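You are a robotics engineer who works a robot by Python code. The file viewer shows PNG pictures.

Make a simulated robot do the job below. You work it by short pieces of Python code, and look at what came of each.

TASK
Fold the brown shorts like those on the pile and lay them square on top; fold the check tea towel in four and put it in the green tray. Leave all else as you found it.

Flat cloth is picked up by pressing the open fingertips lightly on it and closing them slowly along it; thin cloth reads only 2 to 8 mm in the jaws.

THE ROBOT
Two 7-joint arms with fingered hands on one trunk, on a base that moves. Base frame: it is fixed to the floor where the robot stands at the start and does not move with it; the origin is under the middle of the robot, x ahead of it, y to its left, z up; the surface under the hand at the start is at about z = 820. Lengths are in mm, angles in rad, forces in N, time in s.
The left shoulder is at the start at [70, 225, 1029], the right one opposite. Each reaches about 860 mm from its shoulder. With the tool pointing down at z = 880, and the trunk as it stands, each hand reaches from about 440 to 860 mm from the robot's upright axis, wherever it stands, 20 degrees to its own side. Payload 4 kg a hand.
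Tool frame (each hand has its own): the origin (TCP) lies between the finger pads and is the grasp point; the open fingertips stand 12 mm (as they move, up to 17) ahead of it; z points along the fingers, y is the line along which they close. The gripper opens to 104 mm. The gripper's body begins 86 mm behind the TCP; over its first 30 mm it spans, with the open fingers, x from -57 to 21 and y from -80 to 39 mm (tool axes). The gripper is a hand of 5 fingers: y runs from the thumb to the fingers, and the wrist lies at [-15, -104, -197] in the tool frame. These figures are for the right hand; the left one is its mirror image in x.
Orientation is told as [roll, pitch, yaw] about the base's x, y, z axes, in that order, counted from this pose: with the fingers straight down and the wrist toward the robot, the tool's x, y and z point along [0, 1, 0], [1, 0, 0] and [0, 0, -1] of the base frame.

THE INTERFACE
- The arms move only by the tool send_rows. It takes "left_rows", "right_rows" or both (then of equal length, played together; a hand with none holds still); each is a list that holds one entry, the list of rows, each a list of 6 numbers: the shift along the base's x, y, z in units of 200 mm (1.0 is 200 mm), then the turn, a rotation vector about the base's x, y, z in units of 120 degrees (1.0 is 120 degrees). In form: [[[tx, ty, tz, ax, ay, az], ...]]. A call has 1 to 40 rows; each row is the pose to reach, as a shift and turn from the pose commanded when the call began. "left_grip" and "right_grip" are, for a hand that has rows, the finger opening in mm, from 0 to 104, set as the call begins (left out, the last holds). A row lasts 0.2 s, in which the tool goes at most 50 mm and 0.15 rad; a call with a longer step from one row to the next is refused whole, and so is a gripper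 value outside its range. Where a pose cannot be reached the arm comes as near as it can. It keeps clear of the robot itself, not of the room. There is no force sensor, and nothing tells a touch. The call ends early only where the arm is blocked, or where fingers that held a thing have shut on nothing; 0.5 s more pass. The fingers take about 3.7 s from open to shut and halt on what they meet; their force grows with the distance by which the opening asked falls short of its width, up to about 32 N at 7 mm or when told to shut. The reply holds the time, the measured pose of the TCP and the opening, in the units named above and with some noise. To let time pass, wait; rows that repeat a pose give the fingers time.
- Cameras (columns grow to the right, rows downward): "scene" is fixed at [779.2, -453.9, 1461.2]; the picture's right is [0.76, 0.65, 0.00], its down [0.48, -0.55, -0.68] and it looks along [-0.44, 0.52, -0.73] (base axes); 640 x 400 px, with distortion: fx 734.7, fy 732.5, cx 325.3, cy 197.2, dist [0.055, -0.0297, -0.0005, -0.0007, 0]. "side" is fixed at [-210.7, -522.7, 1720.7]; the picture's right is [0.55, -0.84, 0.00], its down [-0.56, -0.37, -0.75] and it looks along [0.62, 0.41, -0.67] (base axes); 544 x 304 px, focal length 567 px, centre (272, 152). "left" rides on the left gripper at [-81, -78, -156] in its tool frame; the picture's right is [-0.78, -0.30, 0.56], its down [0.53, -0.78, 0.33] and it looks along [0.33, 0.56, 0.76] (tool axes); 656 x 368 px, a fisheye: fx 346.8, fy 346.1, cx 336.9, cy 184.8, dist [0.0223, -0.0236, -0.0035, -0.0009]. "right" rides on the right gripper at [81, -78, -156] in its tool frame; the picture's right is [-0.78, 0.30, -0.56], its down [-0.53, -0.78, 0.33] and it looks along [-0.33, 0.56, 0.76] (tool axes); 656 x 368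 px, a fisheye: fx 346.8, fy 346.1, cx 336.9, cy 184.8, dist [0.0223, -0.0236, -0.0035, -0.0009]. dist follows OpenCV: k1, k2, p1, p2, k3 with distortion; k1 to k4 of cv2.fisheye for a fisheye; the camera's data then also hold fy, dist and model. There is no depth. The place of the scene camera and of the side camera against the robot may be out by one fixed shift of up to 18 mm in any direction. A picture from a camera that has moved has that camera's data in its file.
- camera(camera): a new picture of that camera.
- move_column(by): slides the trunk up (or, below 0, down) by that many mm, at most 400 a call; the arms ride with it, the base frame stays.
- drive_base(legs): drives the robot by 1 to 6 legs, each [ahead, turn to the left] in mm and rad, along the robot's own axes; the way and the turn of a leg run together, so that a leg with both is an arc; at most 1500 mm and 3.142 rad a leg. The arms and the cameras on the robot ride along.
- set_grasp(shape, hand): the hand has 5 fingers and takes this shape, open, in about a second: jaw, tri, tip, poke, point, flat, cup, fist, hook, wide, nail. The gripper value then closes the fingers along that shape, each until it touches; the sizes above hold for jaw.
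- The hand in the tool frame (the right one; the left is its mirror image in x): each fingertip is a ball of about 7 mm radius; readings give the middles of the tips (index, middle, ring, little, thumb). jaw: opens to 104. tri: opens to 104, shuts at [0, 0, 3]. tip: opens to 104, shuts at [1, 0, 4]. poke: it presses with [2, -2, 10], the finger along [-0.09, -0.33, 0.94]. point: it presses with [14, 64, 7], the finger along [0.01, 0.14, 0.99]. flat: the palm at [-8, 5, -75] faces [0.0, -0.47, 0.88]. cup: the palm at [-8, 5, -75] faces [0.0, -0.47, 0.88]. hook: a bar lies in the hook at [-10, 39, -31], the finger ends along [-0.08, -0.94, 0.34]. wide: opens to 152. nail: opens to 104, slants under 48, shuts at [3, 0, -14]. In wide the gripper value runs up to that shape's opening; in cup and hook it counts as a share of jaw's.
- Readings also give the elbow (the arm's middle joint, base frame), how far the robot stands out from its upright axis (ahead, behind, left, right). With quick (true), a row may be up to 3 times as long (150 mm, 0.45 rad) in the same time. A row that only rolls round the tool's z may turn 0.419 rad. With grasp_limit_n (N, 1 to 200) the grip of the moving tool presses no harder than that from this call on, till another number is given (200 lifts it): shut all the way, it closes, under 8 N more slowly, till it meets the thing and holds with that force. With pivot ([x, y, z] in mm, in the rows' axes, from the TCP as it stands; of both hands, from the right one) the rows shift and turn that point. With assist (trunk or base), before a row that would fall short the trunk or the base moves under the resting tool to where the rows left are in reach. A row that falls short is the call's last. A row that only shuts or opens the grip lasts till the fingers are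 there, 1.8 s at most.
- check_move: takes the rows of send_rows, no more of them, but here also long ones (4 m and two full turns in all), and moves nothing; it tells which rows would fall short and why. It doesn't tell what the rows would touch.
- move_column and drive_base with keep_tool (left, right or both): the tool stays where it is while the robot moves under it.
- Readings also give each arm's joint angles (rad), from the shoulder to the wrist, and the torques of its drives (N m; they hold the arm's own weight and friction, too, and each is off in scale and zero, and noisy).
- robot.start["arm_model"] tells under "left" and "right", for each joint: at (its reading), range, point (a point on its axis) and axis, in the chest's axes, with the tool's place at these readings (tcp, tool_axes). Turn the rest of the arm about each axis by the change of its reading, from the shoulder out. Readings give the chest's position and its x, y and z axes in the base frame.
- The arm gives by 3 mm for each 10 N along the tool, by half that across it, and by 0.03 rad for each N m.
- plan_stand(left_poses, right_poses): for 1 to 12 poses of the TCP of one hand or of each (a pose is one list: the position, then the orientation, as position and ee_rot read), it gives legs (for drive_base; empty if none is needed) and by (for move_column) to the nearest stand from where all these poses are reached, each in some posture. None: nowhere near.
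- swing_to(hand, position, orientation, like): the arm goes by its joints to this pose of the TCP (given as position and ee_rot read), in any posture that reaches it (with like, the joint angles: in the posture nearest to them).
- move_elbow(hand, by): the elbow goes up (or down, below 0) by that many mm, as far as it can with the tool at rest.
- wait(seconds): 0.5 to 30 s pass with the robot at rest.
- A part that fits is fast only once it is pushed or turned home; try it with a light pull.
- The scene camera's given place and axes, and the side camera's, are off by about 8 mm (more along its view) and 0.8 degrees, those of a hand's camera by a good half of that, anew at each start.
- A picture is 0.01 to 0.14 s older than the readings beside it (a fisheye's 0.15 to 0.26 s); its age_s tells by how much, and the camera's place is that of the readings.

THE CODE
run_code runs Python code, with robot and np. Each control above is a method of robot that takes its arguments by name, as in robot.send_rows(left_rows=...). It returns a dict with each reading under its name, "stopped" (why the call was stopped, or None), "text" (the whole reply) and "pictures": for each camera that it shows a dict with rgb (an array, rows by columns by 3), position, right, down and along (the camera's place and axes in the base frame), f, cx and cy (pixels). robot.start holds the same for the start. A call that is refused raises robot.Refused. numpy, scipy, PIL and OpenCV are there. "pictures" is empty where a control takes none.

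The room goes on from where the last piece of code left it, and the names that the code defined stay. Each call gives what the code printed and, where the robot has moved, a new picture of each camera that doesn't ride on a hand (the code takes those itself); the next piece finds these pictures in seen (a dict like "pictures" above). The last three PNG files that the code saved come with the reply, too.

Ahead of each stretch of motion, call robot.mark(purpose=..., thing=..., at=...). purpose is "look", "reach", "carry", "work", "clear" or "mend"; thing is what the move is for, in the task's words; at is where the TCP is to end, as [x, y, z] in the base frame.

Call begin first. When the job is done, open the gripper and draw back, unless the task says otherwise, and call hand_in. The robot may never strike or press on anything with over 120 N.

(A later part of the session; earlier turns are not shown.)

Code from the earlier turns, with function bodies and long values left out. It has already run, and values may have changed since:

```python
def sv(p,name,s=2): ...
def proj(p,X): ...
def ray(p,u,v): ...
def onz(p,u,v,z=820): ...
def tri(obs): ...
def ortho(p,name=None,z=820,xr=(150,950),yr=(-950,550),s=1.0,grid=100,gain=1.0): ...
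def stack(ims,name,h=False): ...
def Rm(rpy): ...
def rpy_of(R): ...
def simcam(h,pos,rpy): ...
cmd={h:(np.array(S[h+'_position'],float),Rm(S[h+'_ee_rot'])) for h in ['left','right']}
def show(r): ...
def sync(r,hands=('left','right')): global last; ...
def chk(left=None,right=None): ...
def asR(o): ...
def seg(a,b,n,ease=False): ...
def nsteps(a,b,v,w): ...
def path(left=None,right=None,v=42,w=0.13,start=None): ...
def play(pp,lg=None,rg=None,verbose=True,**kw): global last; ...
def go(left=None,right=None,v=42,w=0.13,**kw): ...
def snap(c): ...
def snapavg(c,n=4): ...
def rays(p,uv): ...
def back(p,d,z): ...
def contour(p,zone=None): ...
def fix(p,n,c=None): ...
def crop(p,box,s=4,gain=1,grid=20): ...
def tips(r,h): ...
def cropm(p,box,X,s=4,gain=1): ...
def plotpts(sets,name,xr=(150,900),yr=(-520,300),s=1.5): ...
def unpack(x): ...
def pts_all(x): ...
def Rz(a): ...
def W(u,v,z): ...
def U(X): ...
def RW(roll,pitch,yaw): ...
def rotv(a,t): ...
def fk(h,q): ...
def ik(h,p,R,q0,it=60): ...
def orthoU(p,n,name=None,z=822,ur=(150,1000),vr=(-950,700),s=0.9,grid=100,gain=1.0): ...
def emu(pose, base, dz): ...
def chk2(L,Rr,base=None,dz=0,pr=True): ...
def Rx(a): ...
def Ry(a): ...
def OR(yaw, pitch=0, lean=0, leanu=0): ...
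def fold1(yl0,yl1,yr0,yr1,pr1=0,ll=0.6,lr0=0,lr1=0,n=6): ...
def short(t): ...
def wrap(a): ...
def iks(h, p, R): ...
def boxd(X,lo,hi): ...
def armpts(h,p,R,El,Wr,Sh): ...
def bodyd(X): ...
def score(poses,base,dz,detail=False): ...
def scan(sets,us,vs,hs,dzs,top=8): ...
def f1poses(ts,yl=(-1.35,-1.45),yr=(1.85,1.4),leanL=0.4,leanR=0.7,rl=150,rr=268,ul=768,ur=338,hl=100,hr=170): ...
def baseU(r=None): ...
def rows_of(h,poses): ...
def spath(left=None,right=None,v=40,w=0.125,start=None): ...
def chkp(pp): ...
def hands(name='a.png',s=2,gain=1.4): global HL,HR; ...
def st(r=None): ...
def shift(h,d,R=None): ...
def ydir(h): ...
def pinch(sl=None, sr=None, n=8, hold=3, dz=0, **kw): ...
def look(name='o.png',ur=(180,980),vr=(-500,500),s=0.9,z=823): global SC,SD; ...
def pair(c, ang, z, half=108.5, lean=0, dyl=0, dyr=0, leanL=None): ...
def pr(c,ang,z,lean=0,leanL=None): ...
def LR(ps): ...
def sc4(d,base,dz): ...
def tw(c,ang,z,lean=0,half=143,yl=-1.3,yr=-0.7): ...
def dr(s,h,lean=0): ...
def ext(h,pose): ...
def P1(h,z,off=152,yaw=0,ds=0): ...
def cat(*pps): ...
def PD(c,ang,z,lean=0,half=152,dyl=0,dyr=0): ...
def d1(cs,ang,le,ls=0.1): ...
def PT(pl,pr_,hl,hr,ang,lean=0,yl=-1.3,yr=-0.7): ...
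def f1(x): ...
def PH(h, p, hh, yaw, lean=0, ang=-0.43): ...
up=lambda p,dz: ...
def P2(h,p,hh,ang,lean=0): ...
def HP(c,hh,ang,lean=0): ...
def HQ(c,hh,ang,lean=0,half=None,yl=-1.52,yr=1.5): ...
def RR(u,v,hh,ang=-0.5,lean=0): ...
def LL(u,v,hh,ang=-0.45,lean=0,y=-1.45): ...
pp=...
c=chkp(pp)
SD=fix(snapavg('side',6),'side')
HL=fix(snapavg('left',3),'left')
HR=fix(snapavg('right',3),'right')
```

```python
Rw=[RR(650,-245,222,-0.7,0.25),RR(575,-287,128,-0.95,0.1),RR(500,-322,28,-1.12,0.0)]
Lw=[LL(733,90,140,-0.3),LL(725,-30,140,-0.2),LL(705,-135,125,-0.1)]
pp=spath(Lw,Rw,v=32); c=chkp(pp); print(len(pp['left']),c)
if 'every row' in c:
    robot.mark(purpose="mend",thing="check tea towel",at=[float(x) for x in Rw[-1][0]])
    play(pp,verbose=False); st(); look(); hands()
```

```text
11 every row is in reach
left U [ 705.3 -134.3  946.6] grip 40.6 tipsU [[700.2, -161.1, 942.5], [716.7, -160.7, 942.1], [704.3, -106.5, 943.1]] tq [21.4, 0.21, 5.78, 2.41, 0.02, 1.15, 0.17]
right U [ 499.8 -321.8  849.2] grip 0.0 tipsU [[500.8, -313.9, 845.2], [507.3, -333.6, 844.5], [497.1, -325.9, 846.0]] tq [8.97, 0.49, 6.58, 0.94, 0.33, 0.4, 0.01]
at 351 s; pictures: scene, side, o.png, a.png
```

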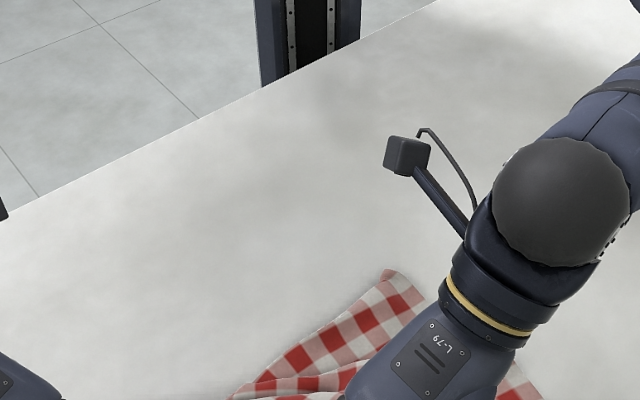

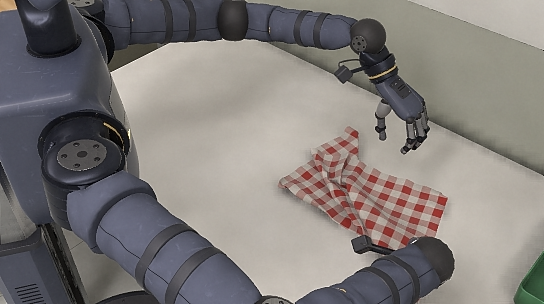

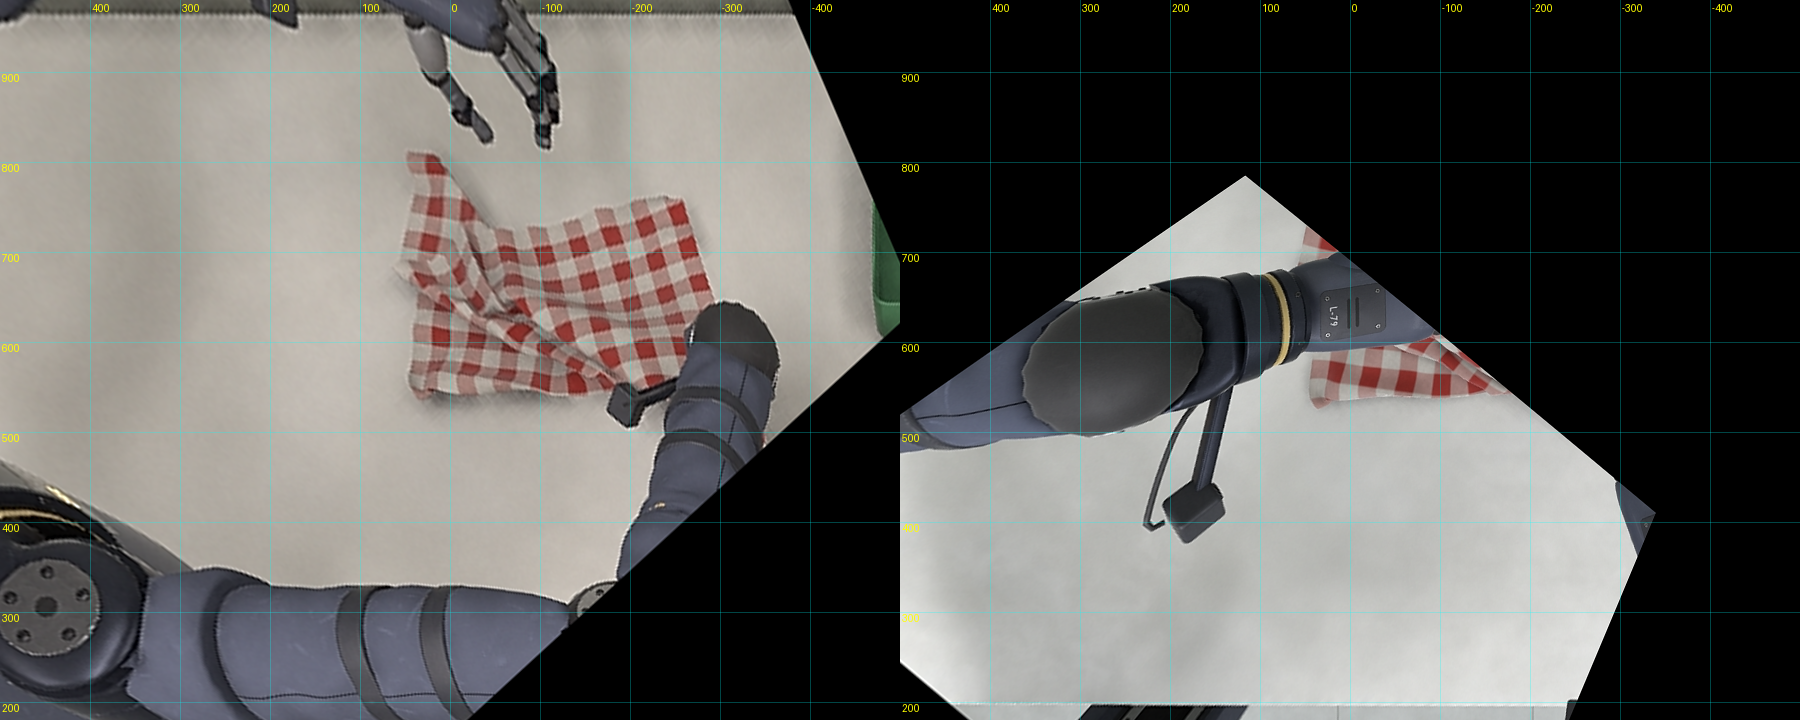

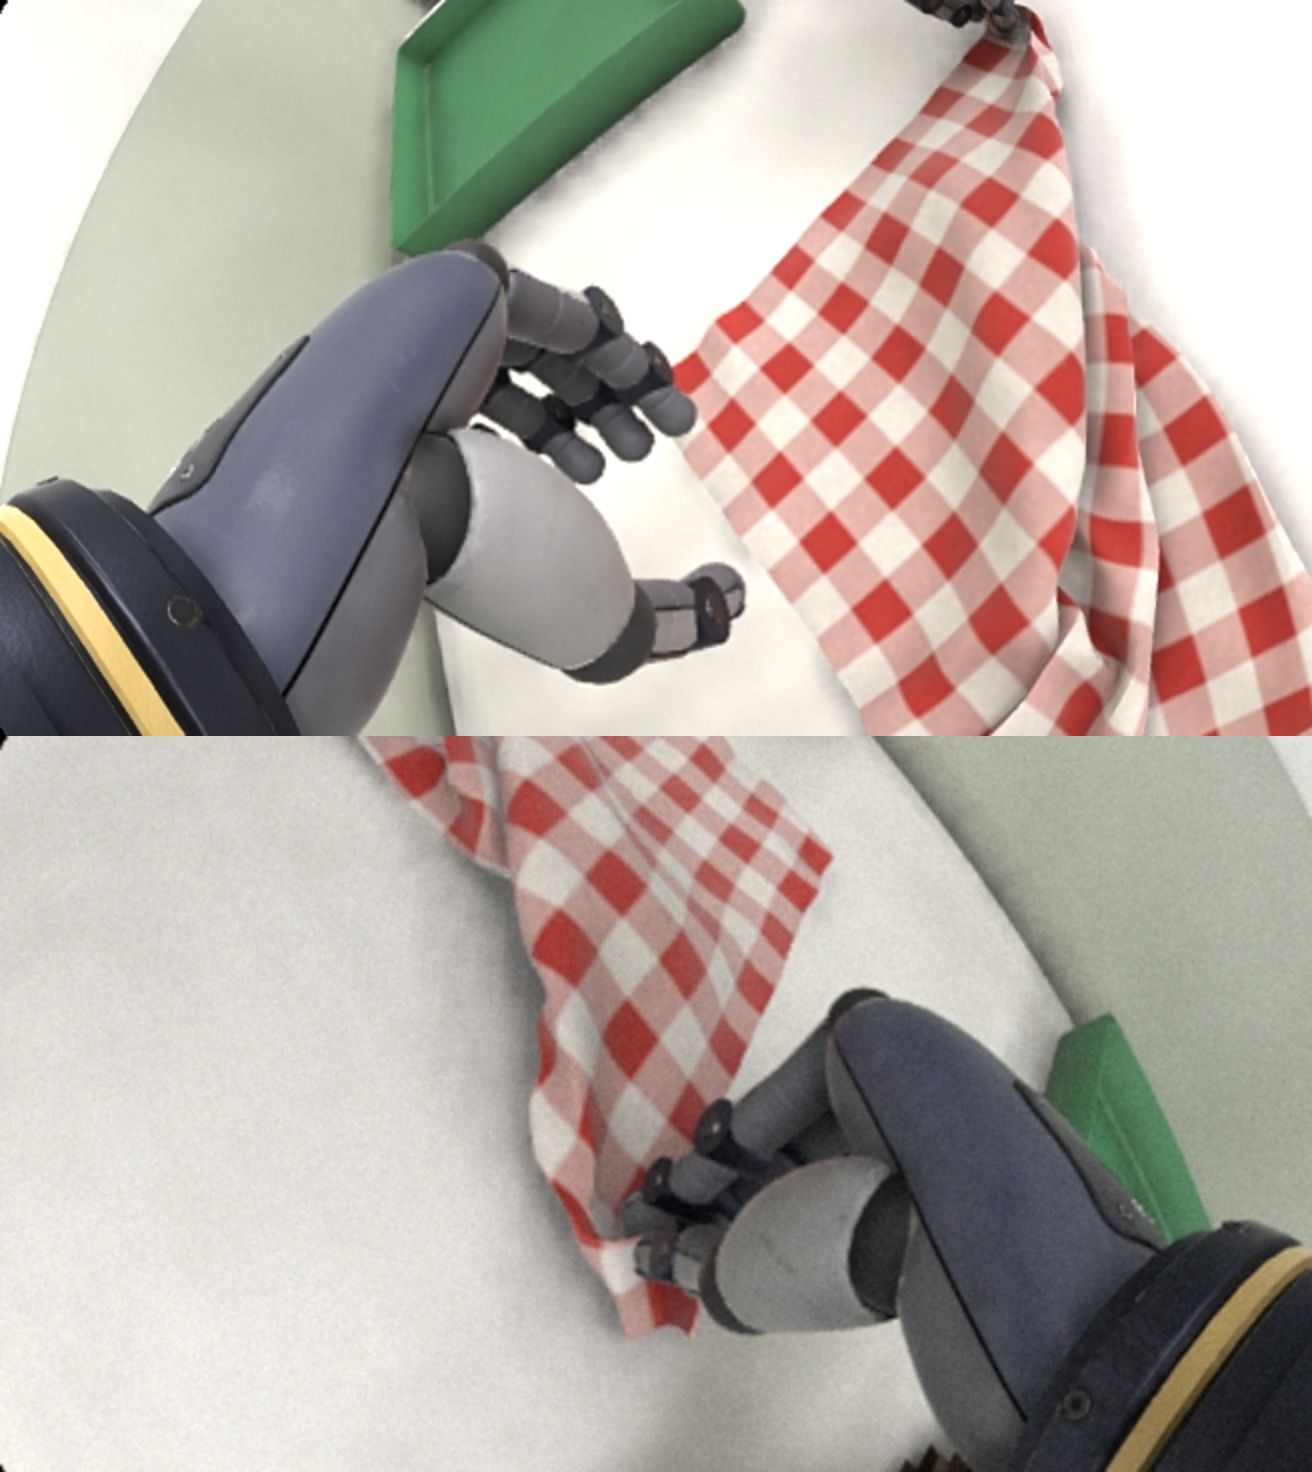

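```python
SD=fix(snapavg('side',6),'side'); HL=fix(snapavg('left',3),'left'); HR=fix(snapavg('right',3),'right')
ims=[orthoU(p,n,z=824,ur=(620,800),vr=(-320,-150),s=3.4,grid=20,gain=g) for p,n,g in[(HL,'left',0.95),(SD,'side',1.1),(HR,'right',1.15)]]
stack(ims,'o3.png',612)
for y in(0,-0.3,-0.6,-0.9):
    t=PH('left',np.array([722,-237.]),9.4,y,0,-1.31)
    print(y,chkp(path(left=[t],v=45)))
```

```text
0 left hand would fall short: row 4 (row 4: the arm is stretched; short by 11.0 mm and 0.017 rad
-0.3 left hand would fall short: row 4 (row 4: the arm is stretched; short by 35.0 mm and 0.017 rad; no clear posture reaches the last pose from here; it does with the base 100.0 mm ahead and 0.0 to the left
-0.6 left hand would fall short: row 3, 4 (row 3: the arm is stretched; short by 18.0 mm and 0.035 rad; no clear posture reaches the last pose from here; it does with the base 100.0 mm ahead and 0.0 to the left and the trunk moved by -150.0
-0.9 left hand would fall short: row 4, 5, 6 (row 4: the arm is stretched; short by 22.0 mm and 0.087 rad; no clear posture reaches the last pose from here; it does with the base 200.0 mm ahead and 0.0 to the left
at 351 s; pictures: scene, side, o3.png
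```

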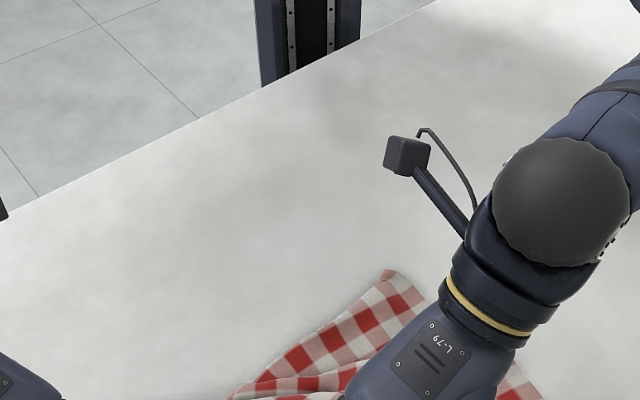

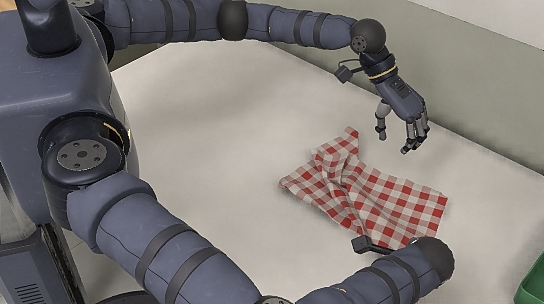

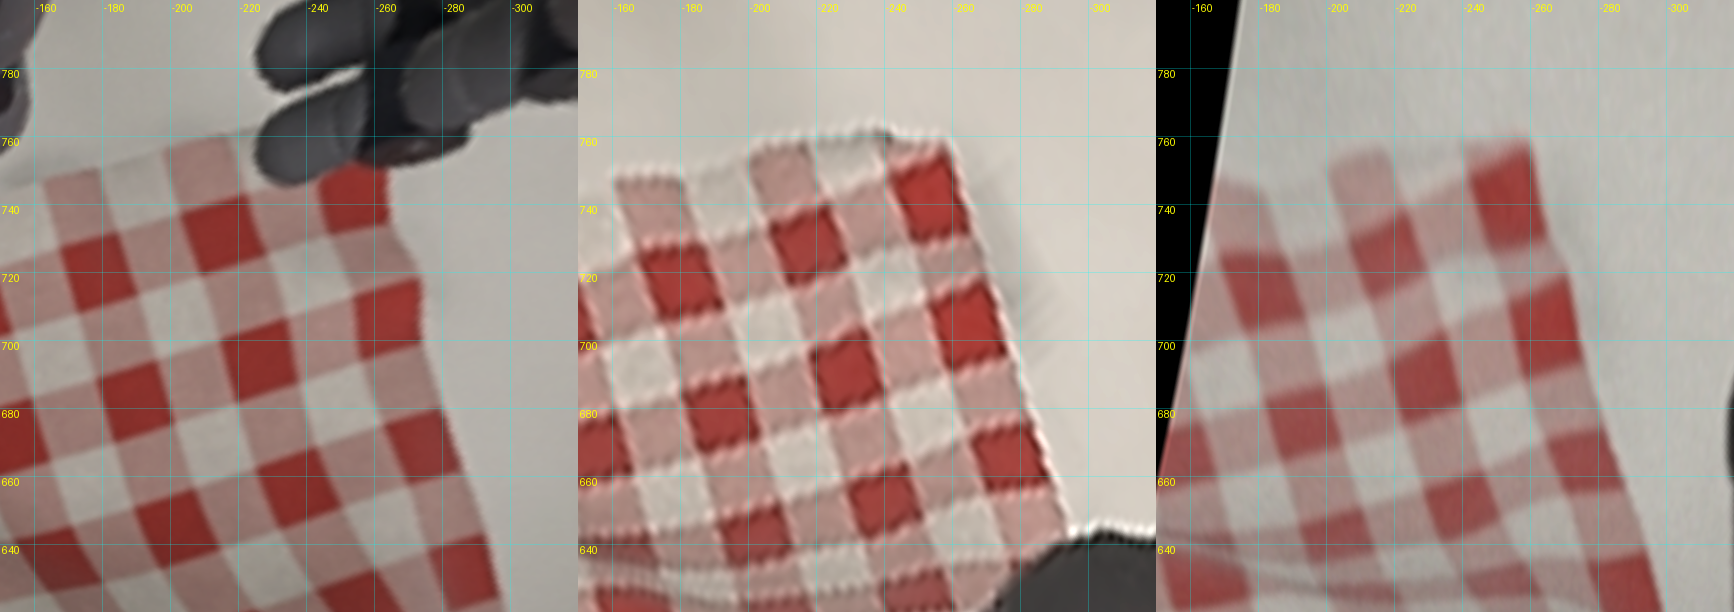

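```python
rt=RR(372,-303,24,-1.3,0); lt=PH('left',np.array([612,-195.]),85,-0.65,0,-1.33)
pp=path([lt],[rt],v=22); c=chkp(pp); print(len(pp['left']),c, f1(sc4({'left':lt,'right':rt},baseU(),142)))
if 'every row' in c:
    robot.mark(purpose="mend",thing="check tea towel",at=[float(x) for x in rt[0]])
    play(pp,verbose=False); st(); look(); hands()
    ims=[orthoU(p,n,z=824,ur=(490,690),vr=(-320,-130),s=3.1,grid=20,gain=g) for p,n,g in[(HL,'left',0.95),(SD,'side',1.1),(HR,'right',1.15)]]
    stack(ims,'o3.png',620)
```

```text
6 every row is in reach [54, 54, 115, 193]
left U [ 611.9 -194.6  905.8] grip 40.6 tipsU [[596.2, -216.9, 901.6], [611.5, -223.3, 901.4], [622.6, -168.9, 902.3]] tq [21.84, -1.14, 4.8, 2.73, 0.32, 0.93, 0.15]
right U [ 371.3 -303.1  845.3] grip 0.0 tipsU [[373.7, -295.5, 841.3], [376.7, -316.0, 840.7], [368.0, -306.7, 842.1]] tq [5.31, -0.04, 6.02, 1.14, 0.12, 0.48, 0.05]
at 353 s; pictures: scene, side, o.png, a.png, o3.png
```

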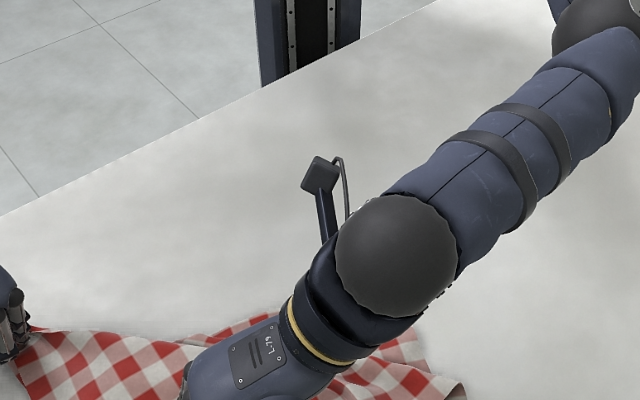

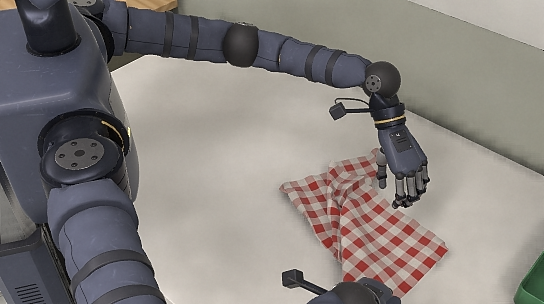

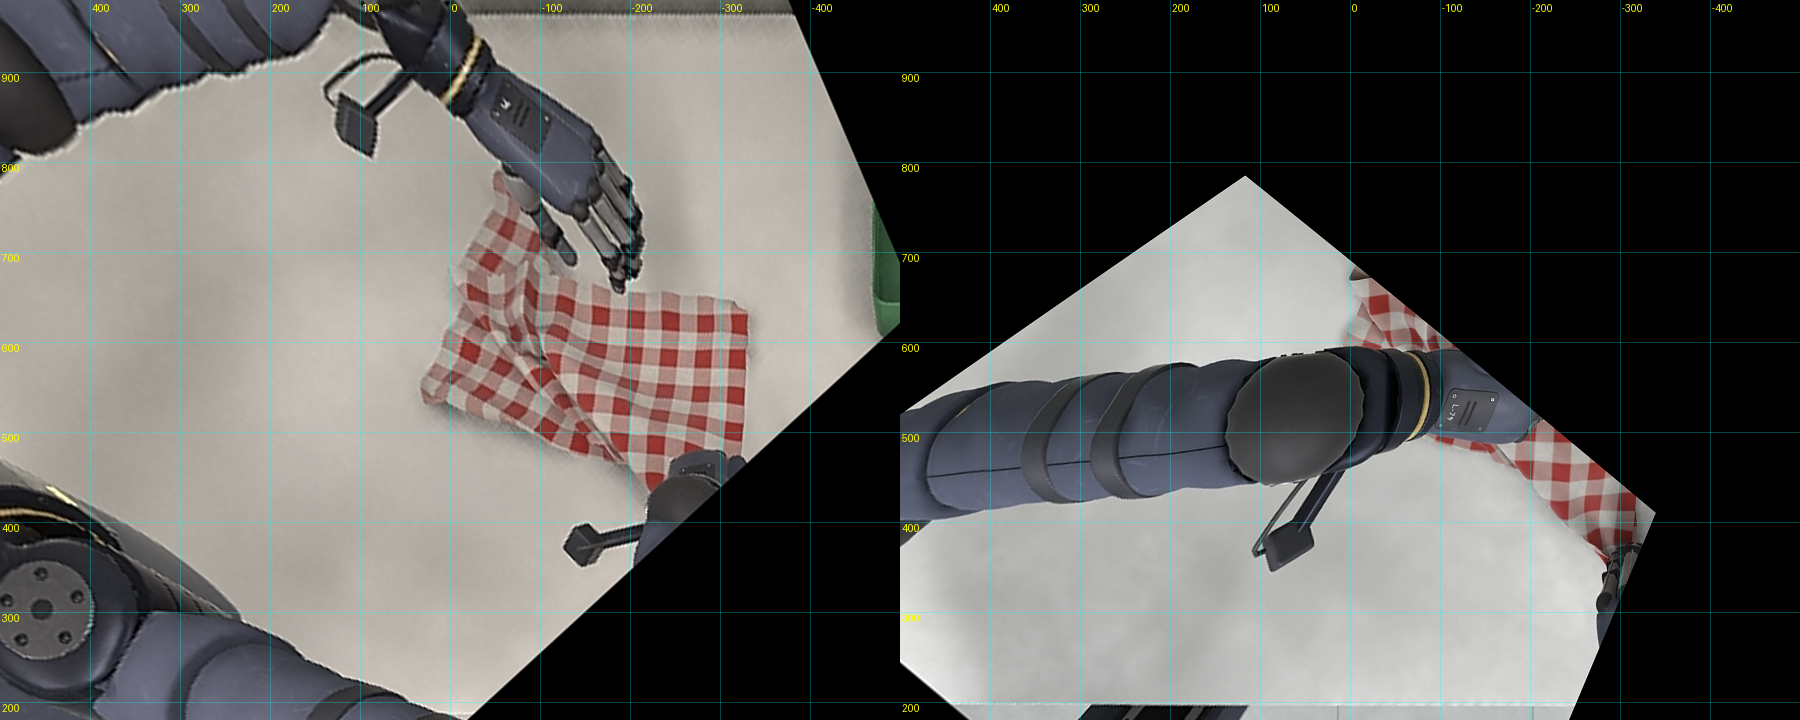

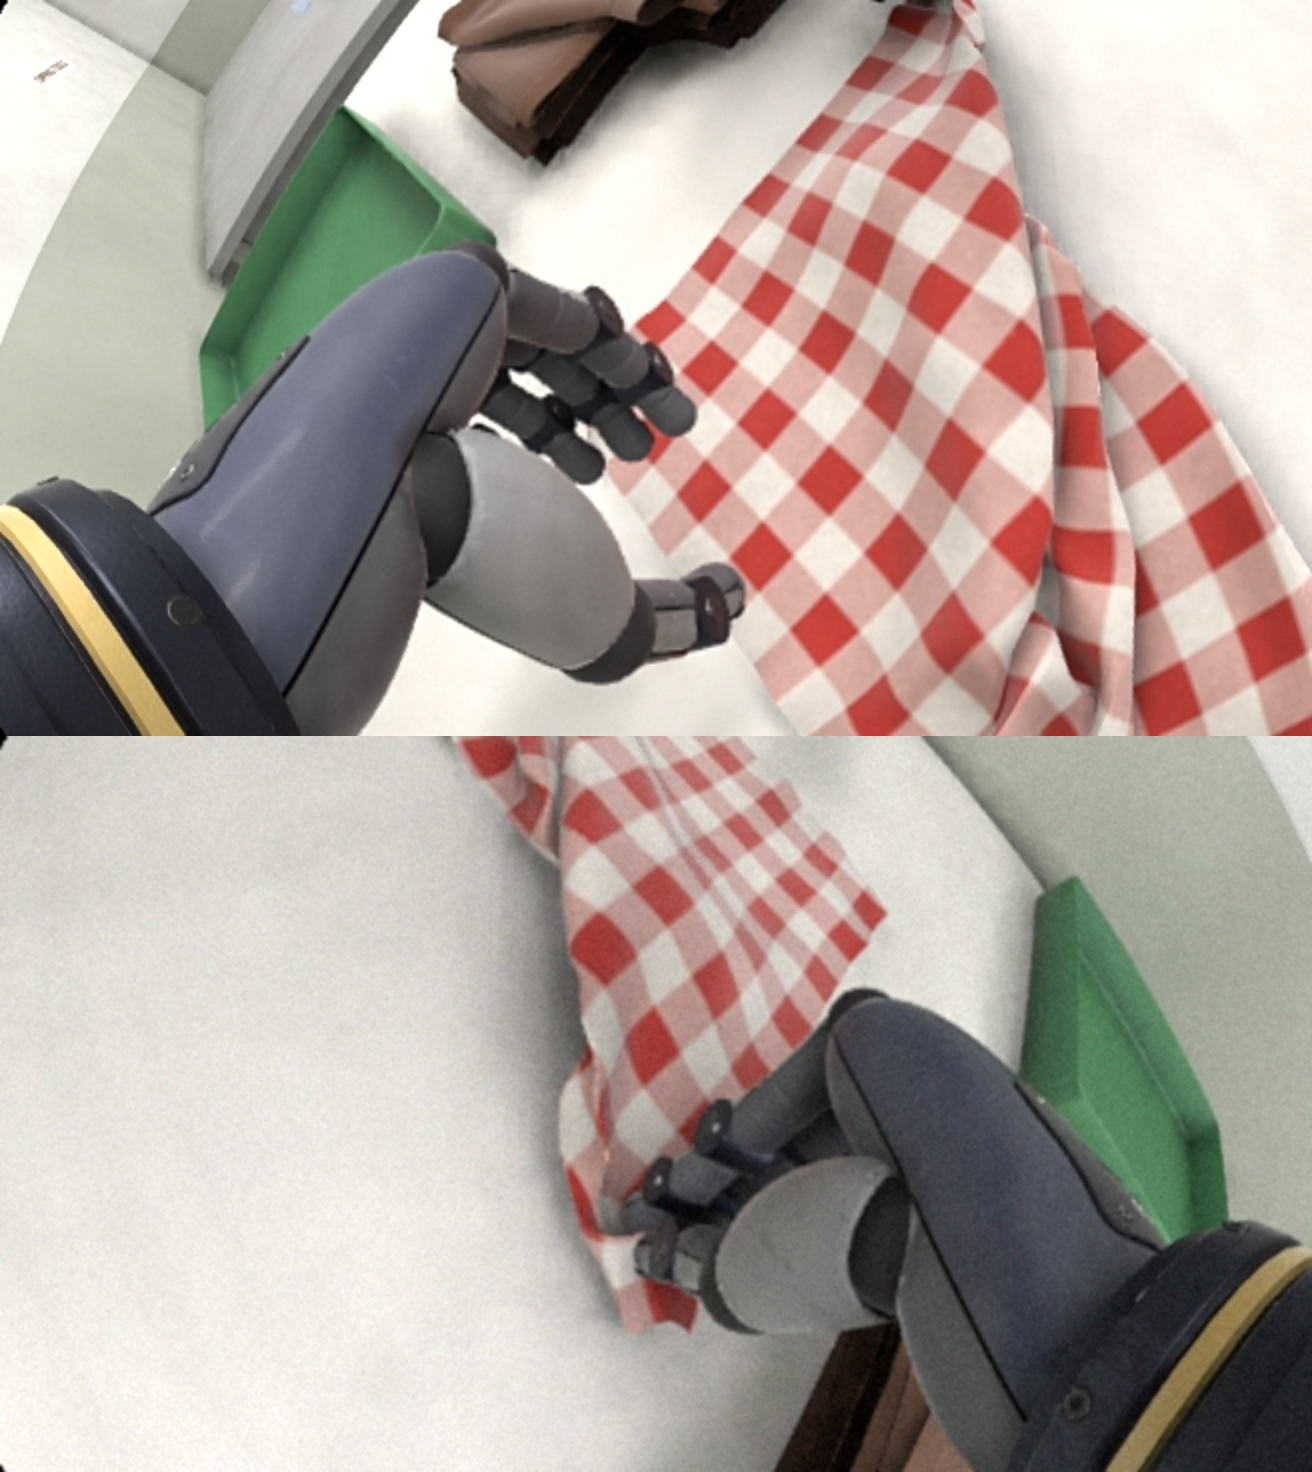

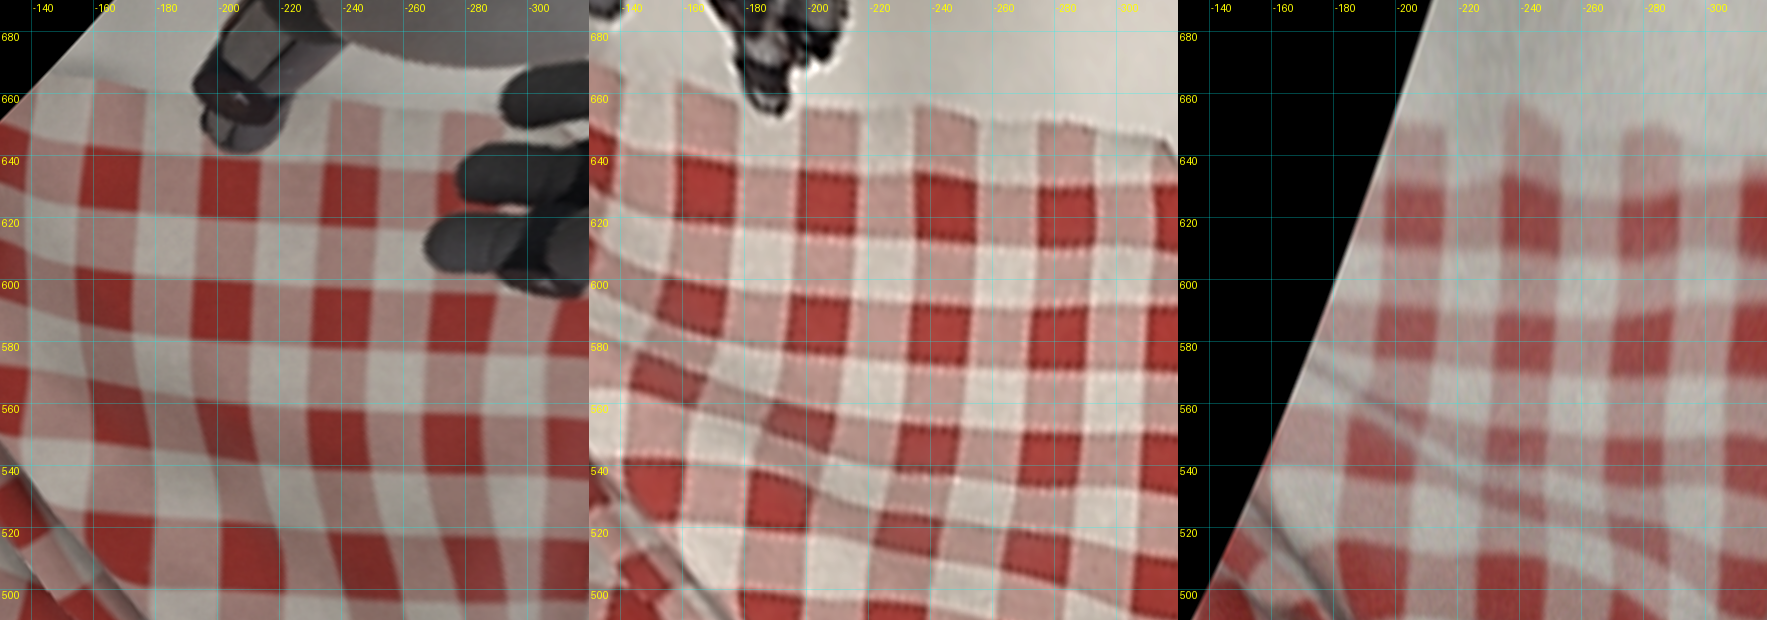

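```python
robot.mark(purpose="mend",thing="check tea towel",at=[float(x) for x in W(612,-300,830)])
r=robot.drive_base(legs=[[0,-0.23]],keep_tool='both'); print(r['stopped']); sync(r); st(); print(baseU())
SD=fix(snapavg('side',6),'side'); HL=fix(snapavg('left',3),'left'); HR=fix(snapavg('right',3),'right')
ims=[orthoU(p,n,z=824,ur=(520,690),vr=(-380,-210),s=3.4,grid=20,gain=g) for p,n,g in[(HL,'left',0.95),(SD,'side',1.1),(HR,'right',1.15)]]
stack(ims,'o3.png',578)
for y in(0,-0.2,-0.4,-0.6):
    t=PH('left',np.array([612,-300.]),9.4,y,0,-1.62)
    print(y,chkp(path(left=[t],v=45)))
```

```text
None
left U [ 610.6 -196.3  905.8] grip 40.6 tipsU [[594.7, -218.5, 901.6], [609.9, -225.1, 901.3], [621.5, -170.7, 902.3]] tq [21.44, 0.83, 6.23, 2.5, 0.24, 0.88, 0.14]
right U [ 368.5 -304.1  845.2] grip 0.0 tipsU [[371.0, -296.5, 841.2], [373.9, -317.0, 840.6], [365.2, -307.7, 842.0]] tq [8.77, 0.69, 6.48, 1.29, 0.17, 0.65, 0.04]
(np.float64(167.8), np.float64(226.3), np.float64(-0.772))
0 every row is in reach
-0.2 every row is in reach
-0.4 every row is in reach
-0.6 left hand would fall short: row 3 (row 3: the arm is stretched; short by 20.0 mm and 0.035 rad; no clear posture reaches the last pose from here; it does with the base 100.0 mm ahead and 0.0 to the left; it does with the tool turned by [-0.384, -0.349, 0.0] rad about the base axes
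at 356 s; pictures: scene, side, o3.png
```

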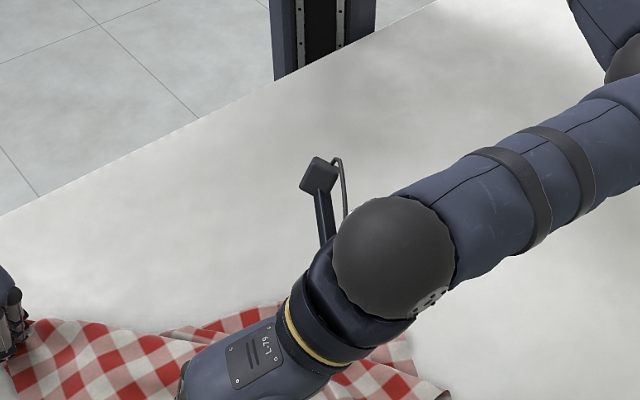

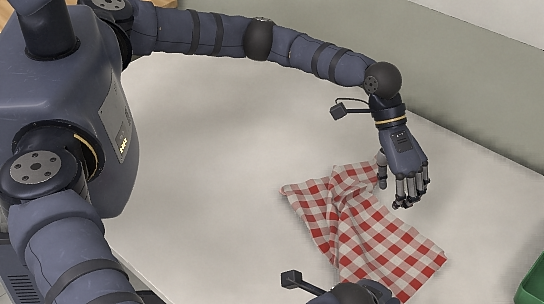

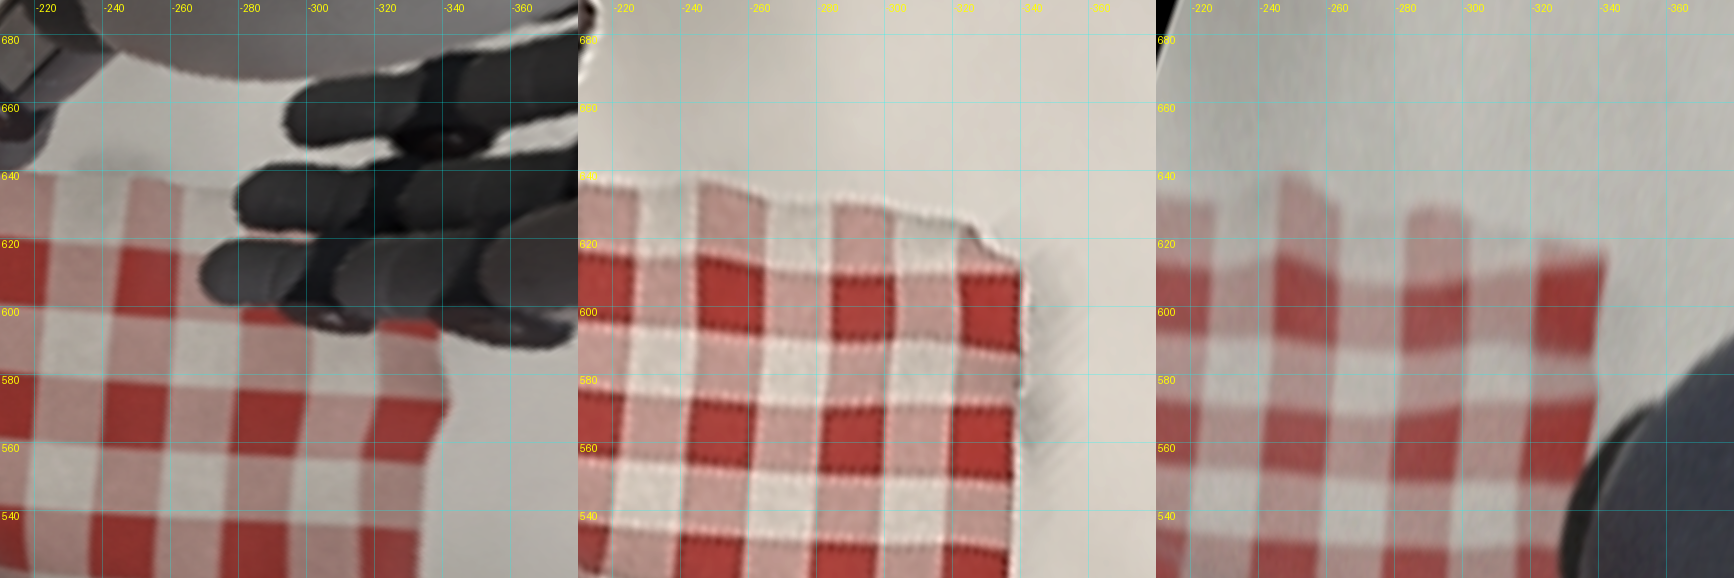

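```python
AT=-1.65; pl0=np.array([594,-306.]); YL=-0.36
a=PH('left',pl0,32,YL,0,AT); b=PH('left',pl0,9.2,YL,0,AT)
pp=cat(spath(left=[a],v=35),path(left=[b],v=8,start={'left':a,'right':cmd['right']})); c=chkp(pp); print(c)
if 'every row' in c:
    robot.mark(purpose="mend",thing="check tea towel",at=[float(x) for x in b[0]])
    play(pp,verbose=False); st()
    pinch(6,None,n=8); st()
    l0=cmd['left']; r0=cmd['right']
    go([(l0[0]+W(0,8,40)-W(0,0,0),l0[1])],[(r0[0]+W(0,8,25)-W(0,0,0),r0[1])],v=14,verbose=False); st(); hands()
```

```text
every row is in reach
left U [ 594.  -305.9  832.4] grip 40.6 tipsU [[577.6, -326.5, 828.1], [592.6, -334.6, 828.1], [605.6, -280.6, 828.7]] tq [20.28, -0.87, 1.15, 1.99, 0.06, 0.63, 0.09]
right U [ 368.2 -303.6  845.7] grip 0.0 tipsU [[370.8, -296.4, 840.3], [373.6, -316.5, 841.1], [364.9, -307.1, 842.5]] tq [8.57, 0.07, 5.83, 0.52, 0.08, 0.7, 0.11]
left U [ 590.5 -310.3  833. ] grip 0.0 tipsU [[582.6, -312.3, 828.0], [600.9, -318.0, 829.2], [593.0, -305.2, 829.5]] tq [19.29, -1.67, 0.41, 2.35, 0.08, 0.48, 0.11]
right U [ 368.4 -303.4  845.7] grip 0.0 tipsU [[371.0, -296.2, 840.3], [373.8, -316.4, 841.1], [365.1, -307.0, 842.5]] tq [8.96, 0.17, 6.14, 1.13, 0.13, 0.59, 0.04]
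left U [ 591.7 -302.6  870.2] grip 0.0 tipsU [[583.8, -304.6, 865.2], [601.8, -310.6, 866.2], [594.2, -297.4, 866.7]] tq [22.53, -1.68, 3.66, 1.76, 0.45, 0.8, 0.12]
right U [ 368.8 -296.3  870.7] grip 0.0 tipsU [[371.4, -289.1, 865.3], [374.2, -309.3, 866.1], [365.5, -299.9, 867.5]] tq [8.55, -0.29, 6.37, 0.6, 0.21, 0.58, -0.02]
at 364 s; pictures: scene, side, a.png
```

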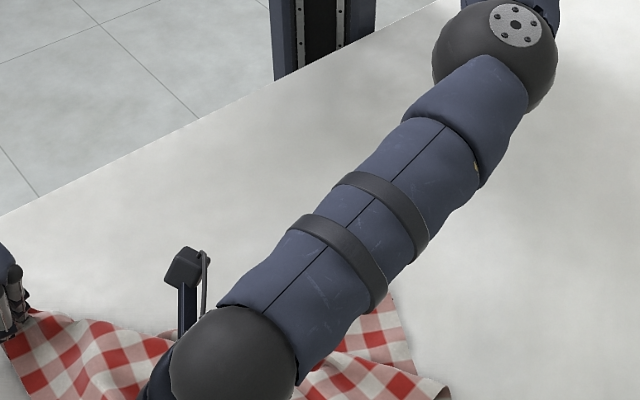

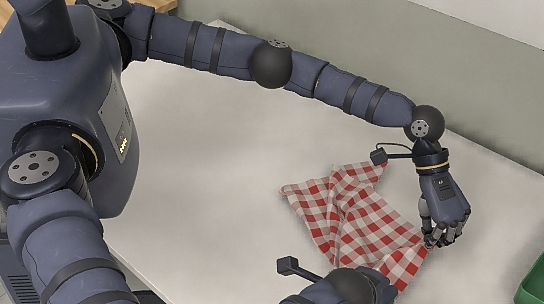

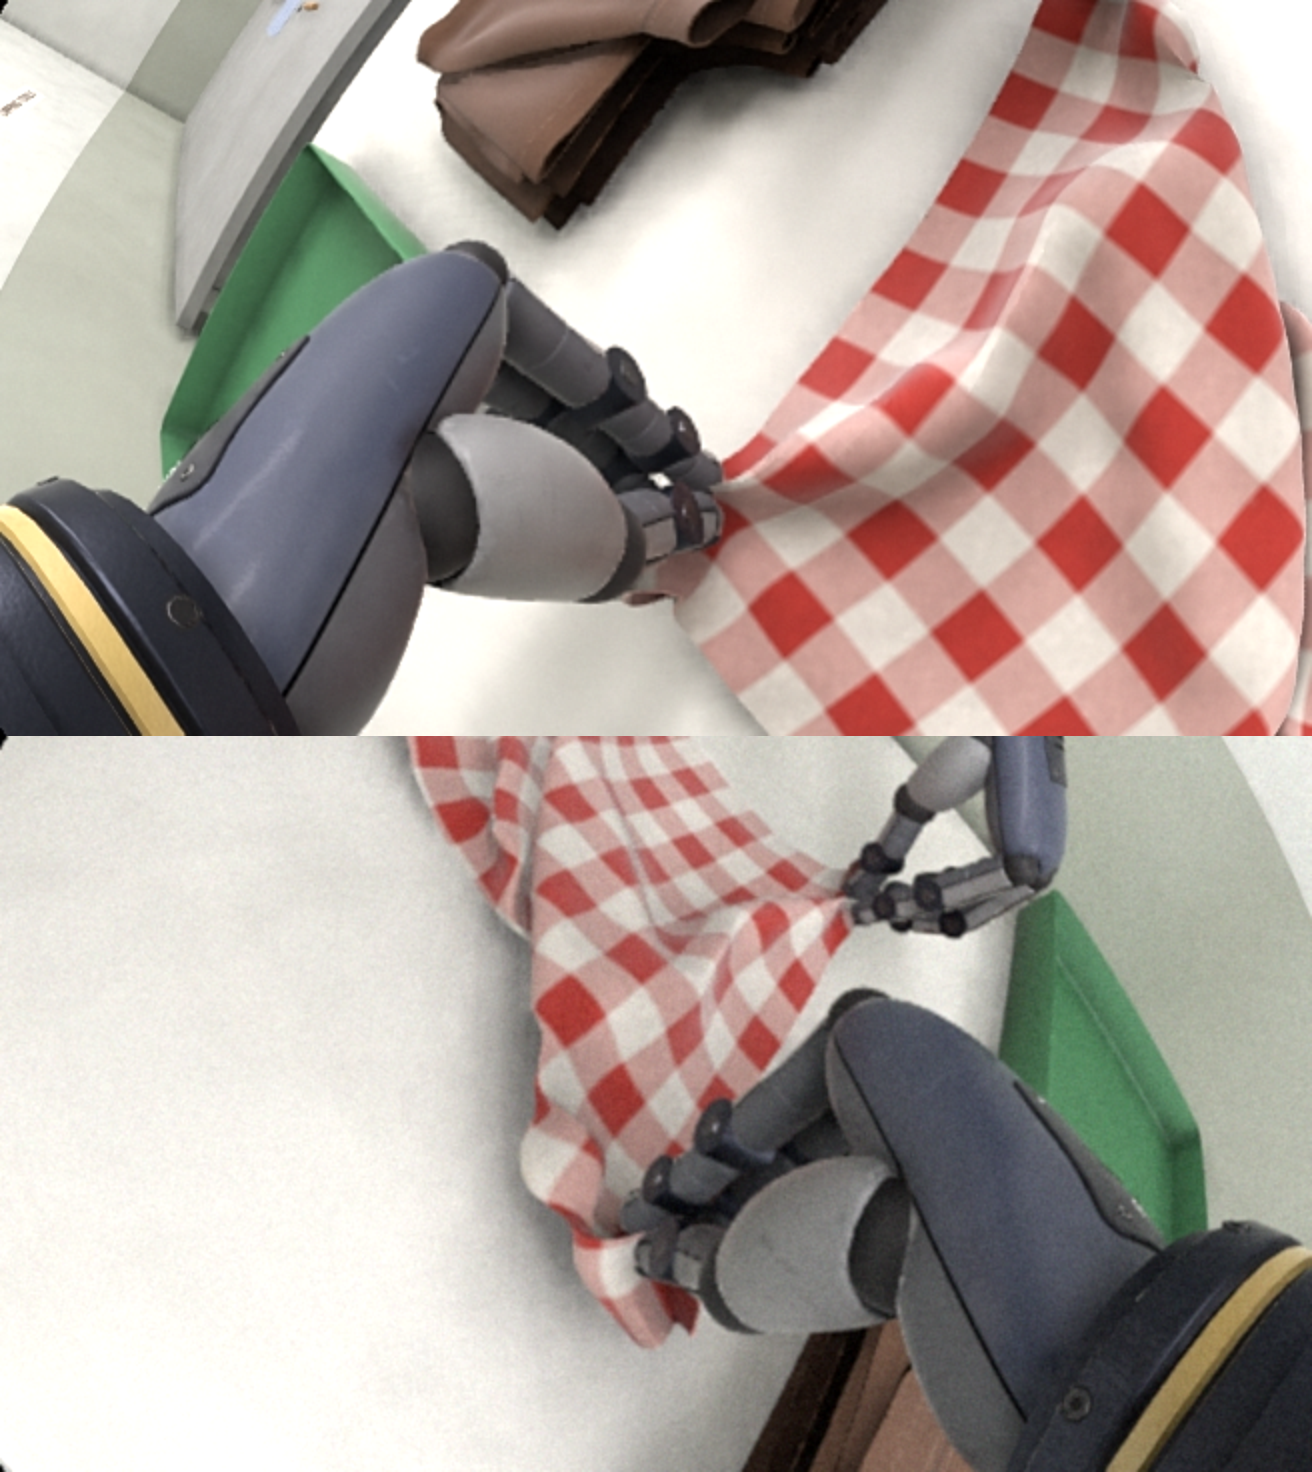

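```python
BB=tuple(float(x) for x in baseU()); B=np.array(BB[:2])
def HQ(c,hh,ang,lean=0,half=120,yl=-0.45,yr=1.4,leanR=None,dl=0,dhl=0):
    d_=np.array([np.cos(ang),np.sin(ang)]); n_=np.array([-d_[1],d_[0]]); c=np.array(c,float)
    return {'left':PH('left',c+n_*half+d_*dl,hh+dhl,yl,lean,ang),'right':PH('right',c-n_*half,hh,yr,lean if leanR is None else leanR,ang)}
res=[]
for ang in(-0.55,-0.7,-0.85,-1.0):
  d_=np.array([np.cos(ang),np.sin(ang)]); n_=np.array([-d_[1],d_[0]])
  for no in(-80,-40,0,40,80,120):
    for s0 in(350,380,410,440):
      C=lambda s:B+d_*s+n_*no
      rc=C(s0+275)-n_*180; rc2=C(s0+320)-n_*180
      if min(rc[1],rc2[1])<(-350 if min(rc[0],rc2[0])<600 else -420): continue
      for dz in(142,200,260):
        sets=[HQ(C(s0+300),505,ang,0.3),HQ(C(s0+230),455,ang,0.1),HQ(C(s0),240,ang,-0.4,yl=-0.7),HQ(C(s0+245),20,ang,-0.1,leanR=0.05)]
        sc=[f1(sc4(s,BB,dz))[0] for s in sets]
        res.append((min(sc),ang,no,s0,dz,sc,np.round(rc)))
res.sort(key=lambda x:-x[0])
for r_ in res[:14]: print(r_)
```

```text
(78, -0.85, 120, 380, 260, [81, 93, 82, 78], array([ 555., -305.]))
(69, -0.85, 120, 380, 200, [69, 86, 83, 87], array([ 555., -305.]))
(65, -0.85, 80, 350, 142, [72, 90, 65, 105], array([ 505., -309.]))
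(63, -0.85, 120, 350, 142, [63, 82, 71, 98], array([ 535., -283.]))
(62, -0.85, 120, 350, 200, [78, 91, 62, 93], array([ 535., -283.]))
(60, -0.85, 120, 350, 260, [88, 98, 60, 86], array([ 535., -283.]))
(56, -0.85, 80, 350, 200, [87, 99, 56, 101], array([ 505., -309.]))
(54, -0.85, 80, 350, 260, [96, 105, 54, 93], array([ 505., -309.]))
(53, -0.7, 80, 380, 260, [63, 80, 53, 60], array([ 604., -272.]))
(49, -0.7, 40, 380, 260, [71, 87, 49, 68], array([ 578., -303.]))
(49, -0.7, 120, 380, 260, [53, 71, 60, 49], array([ 630., -242.]))
(41, -0.7, 120, 350, 200, [51, 70, 41, 71], array([ 607., -222.]))
(40, -0.7, 120, 350, 260, [65, 78, 40, 62], array([ 607., -222.]))
(36, -0.7, 40, 380, 200, [36, 79, 51, 79], array([ 578., -303.]))
at 364 s; pictures: none, as the robot has not moved
```

```python
AS=-0.85; dS=np.array([np.cos(AS),np.sin(AS)]); nS=np.array([-dS[1],dS[0]])
C=lambda s,no=120:B+dS*s+nS*no
top=HQ(C(675),522,AS,0.25)
robot.mark(purpose="mend",thing="check tea towel",at=[float(x) for x in top['right'][0]])
r=robot.move_column(by=105); sync(r); st()
way=[HQ((545,-235),280,-1.35,0.1,half=116,yr=1.45),HQ((640,-190),430,-1.0,0.2,half=119),top]
pp=spath(*LR(way),v=34); c=chkp(pp); print(len(pp['left']),c)
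if 'every row' in c:
    play(pp,verbose=False); robot.wait(seconds=1.0); st(); hands()
```

```text
left U [ 591.6 -302.9  974.3] grip 0.0 tipsU [[583.7, -304.9, 969.3], [601.6, -311.0, 970.3], [594.0, -297.8, 970.8]] tq [23.21, -0.29, 3.14, 1.74, 0.39, 0.79, 0.17]
right U [ 369.2 -296.1  974.2] grip 0.0 tipsU [[371.7, -288.9, 968.8], [374.5, -309.0, 969.6], [365.8, -299.6, 971.0]] tq [8.99, 0.05, 6.67, 1.07, 0.22, 0.57, 0.11]
15 every row is in reach
left U [ 794.4 -122.  1343.3] grip 0.0 tipsU [[791.0, -130.0, 1339.3], [807.7, -122.0, 1341.4], [793.5, -117.2, 1338.6]] tq [20.39, -1.25, 5.73, -0.71, -0.27, 1.3, 0.17]
right U [ 614.1 -280.6 1344.2] grip 0.0 tipsU [[615.0, -274.0, 1337.5], [624.0, -291.4, 1343.1], [613.2, -284.2, 1342.2]] tq [13.29, -0.2, 4.83, -0.71, 0.12, 0.65, 0.04]
at 372 s; pictures: scene, side, a.png
```

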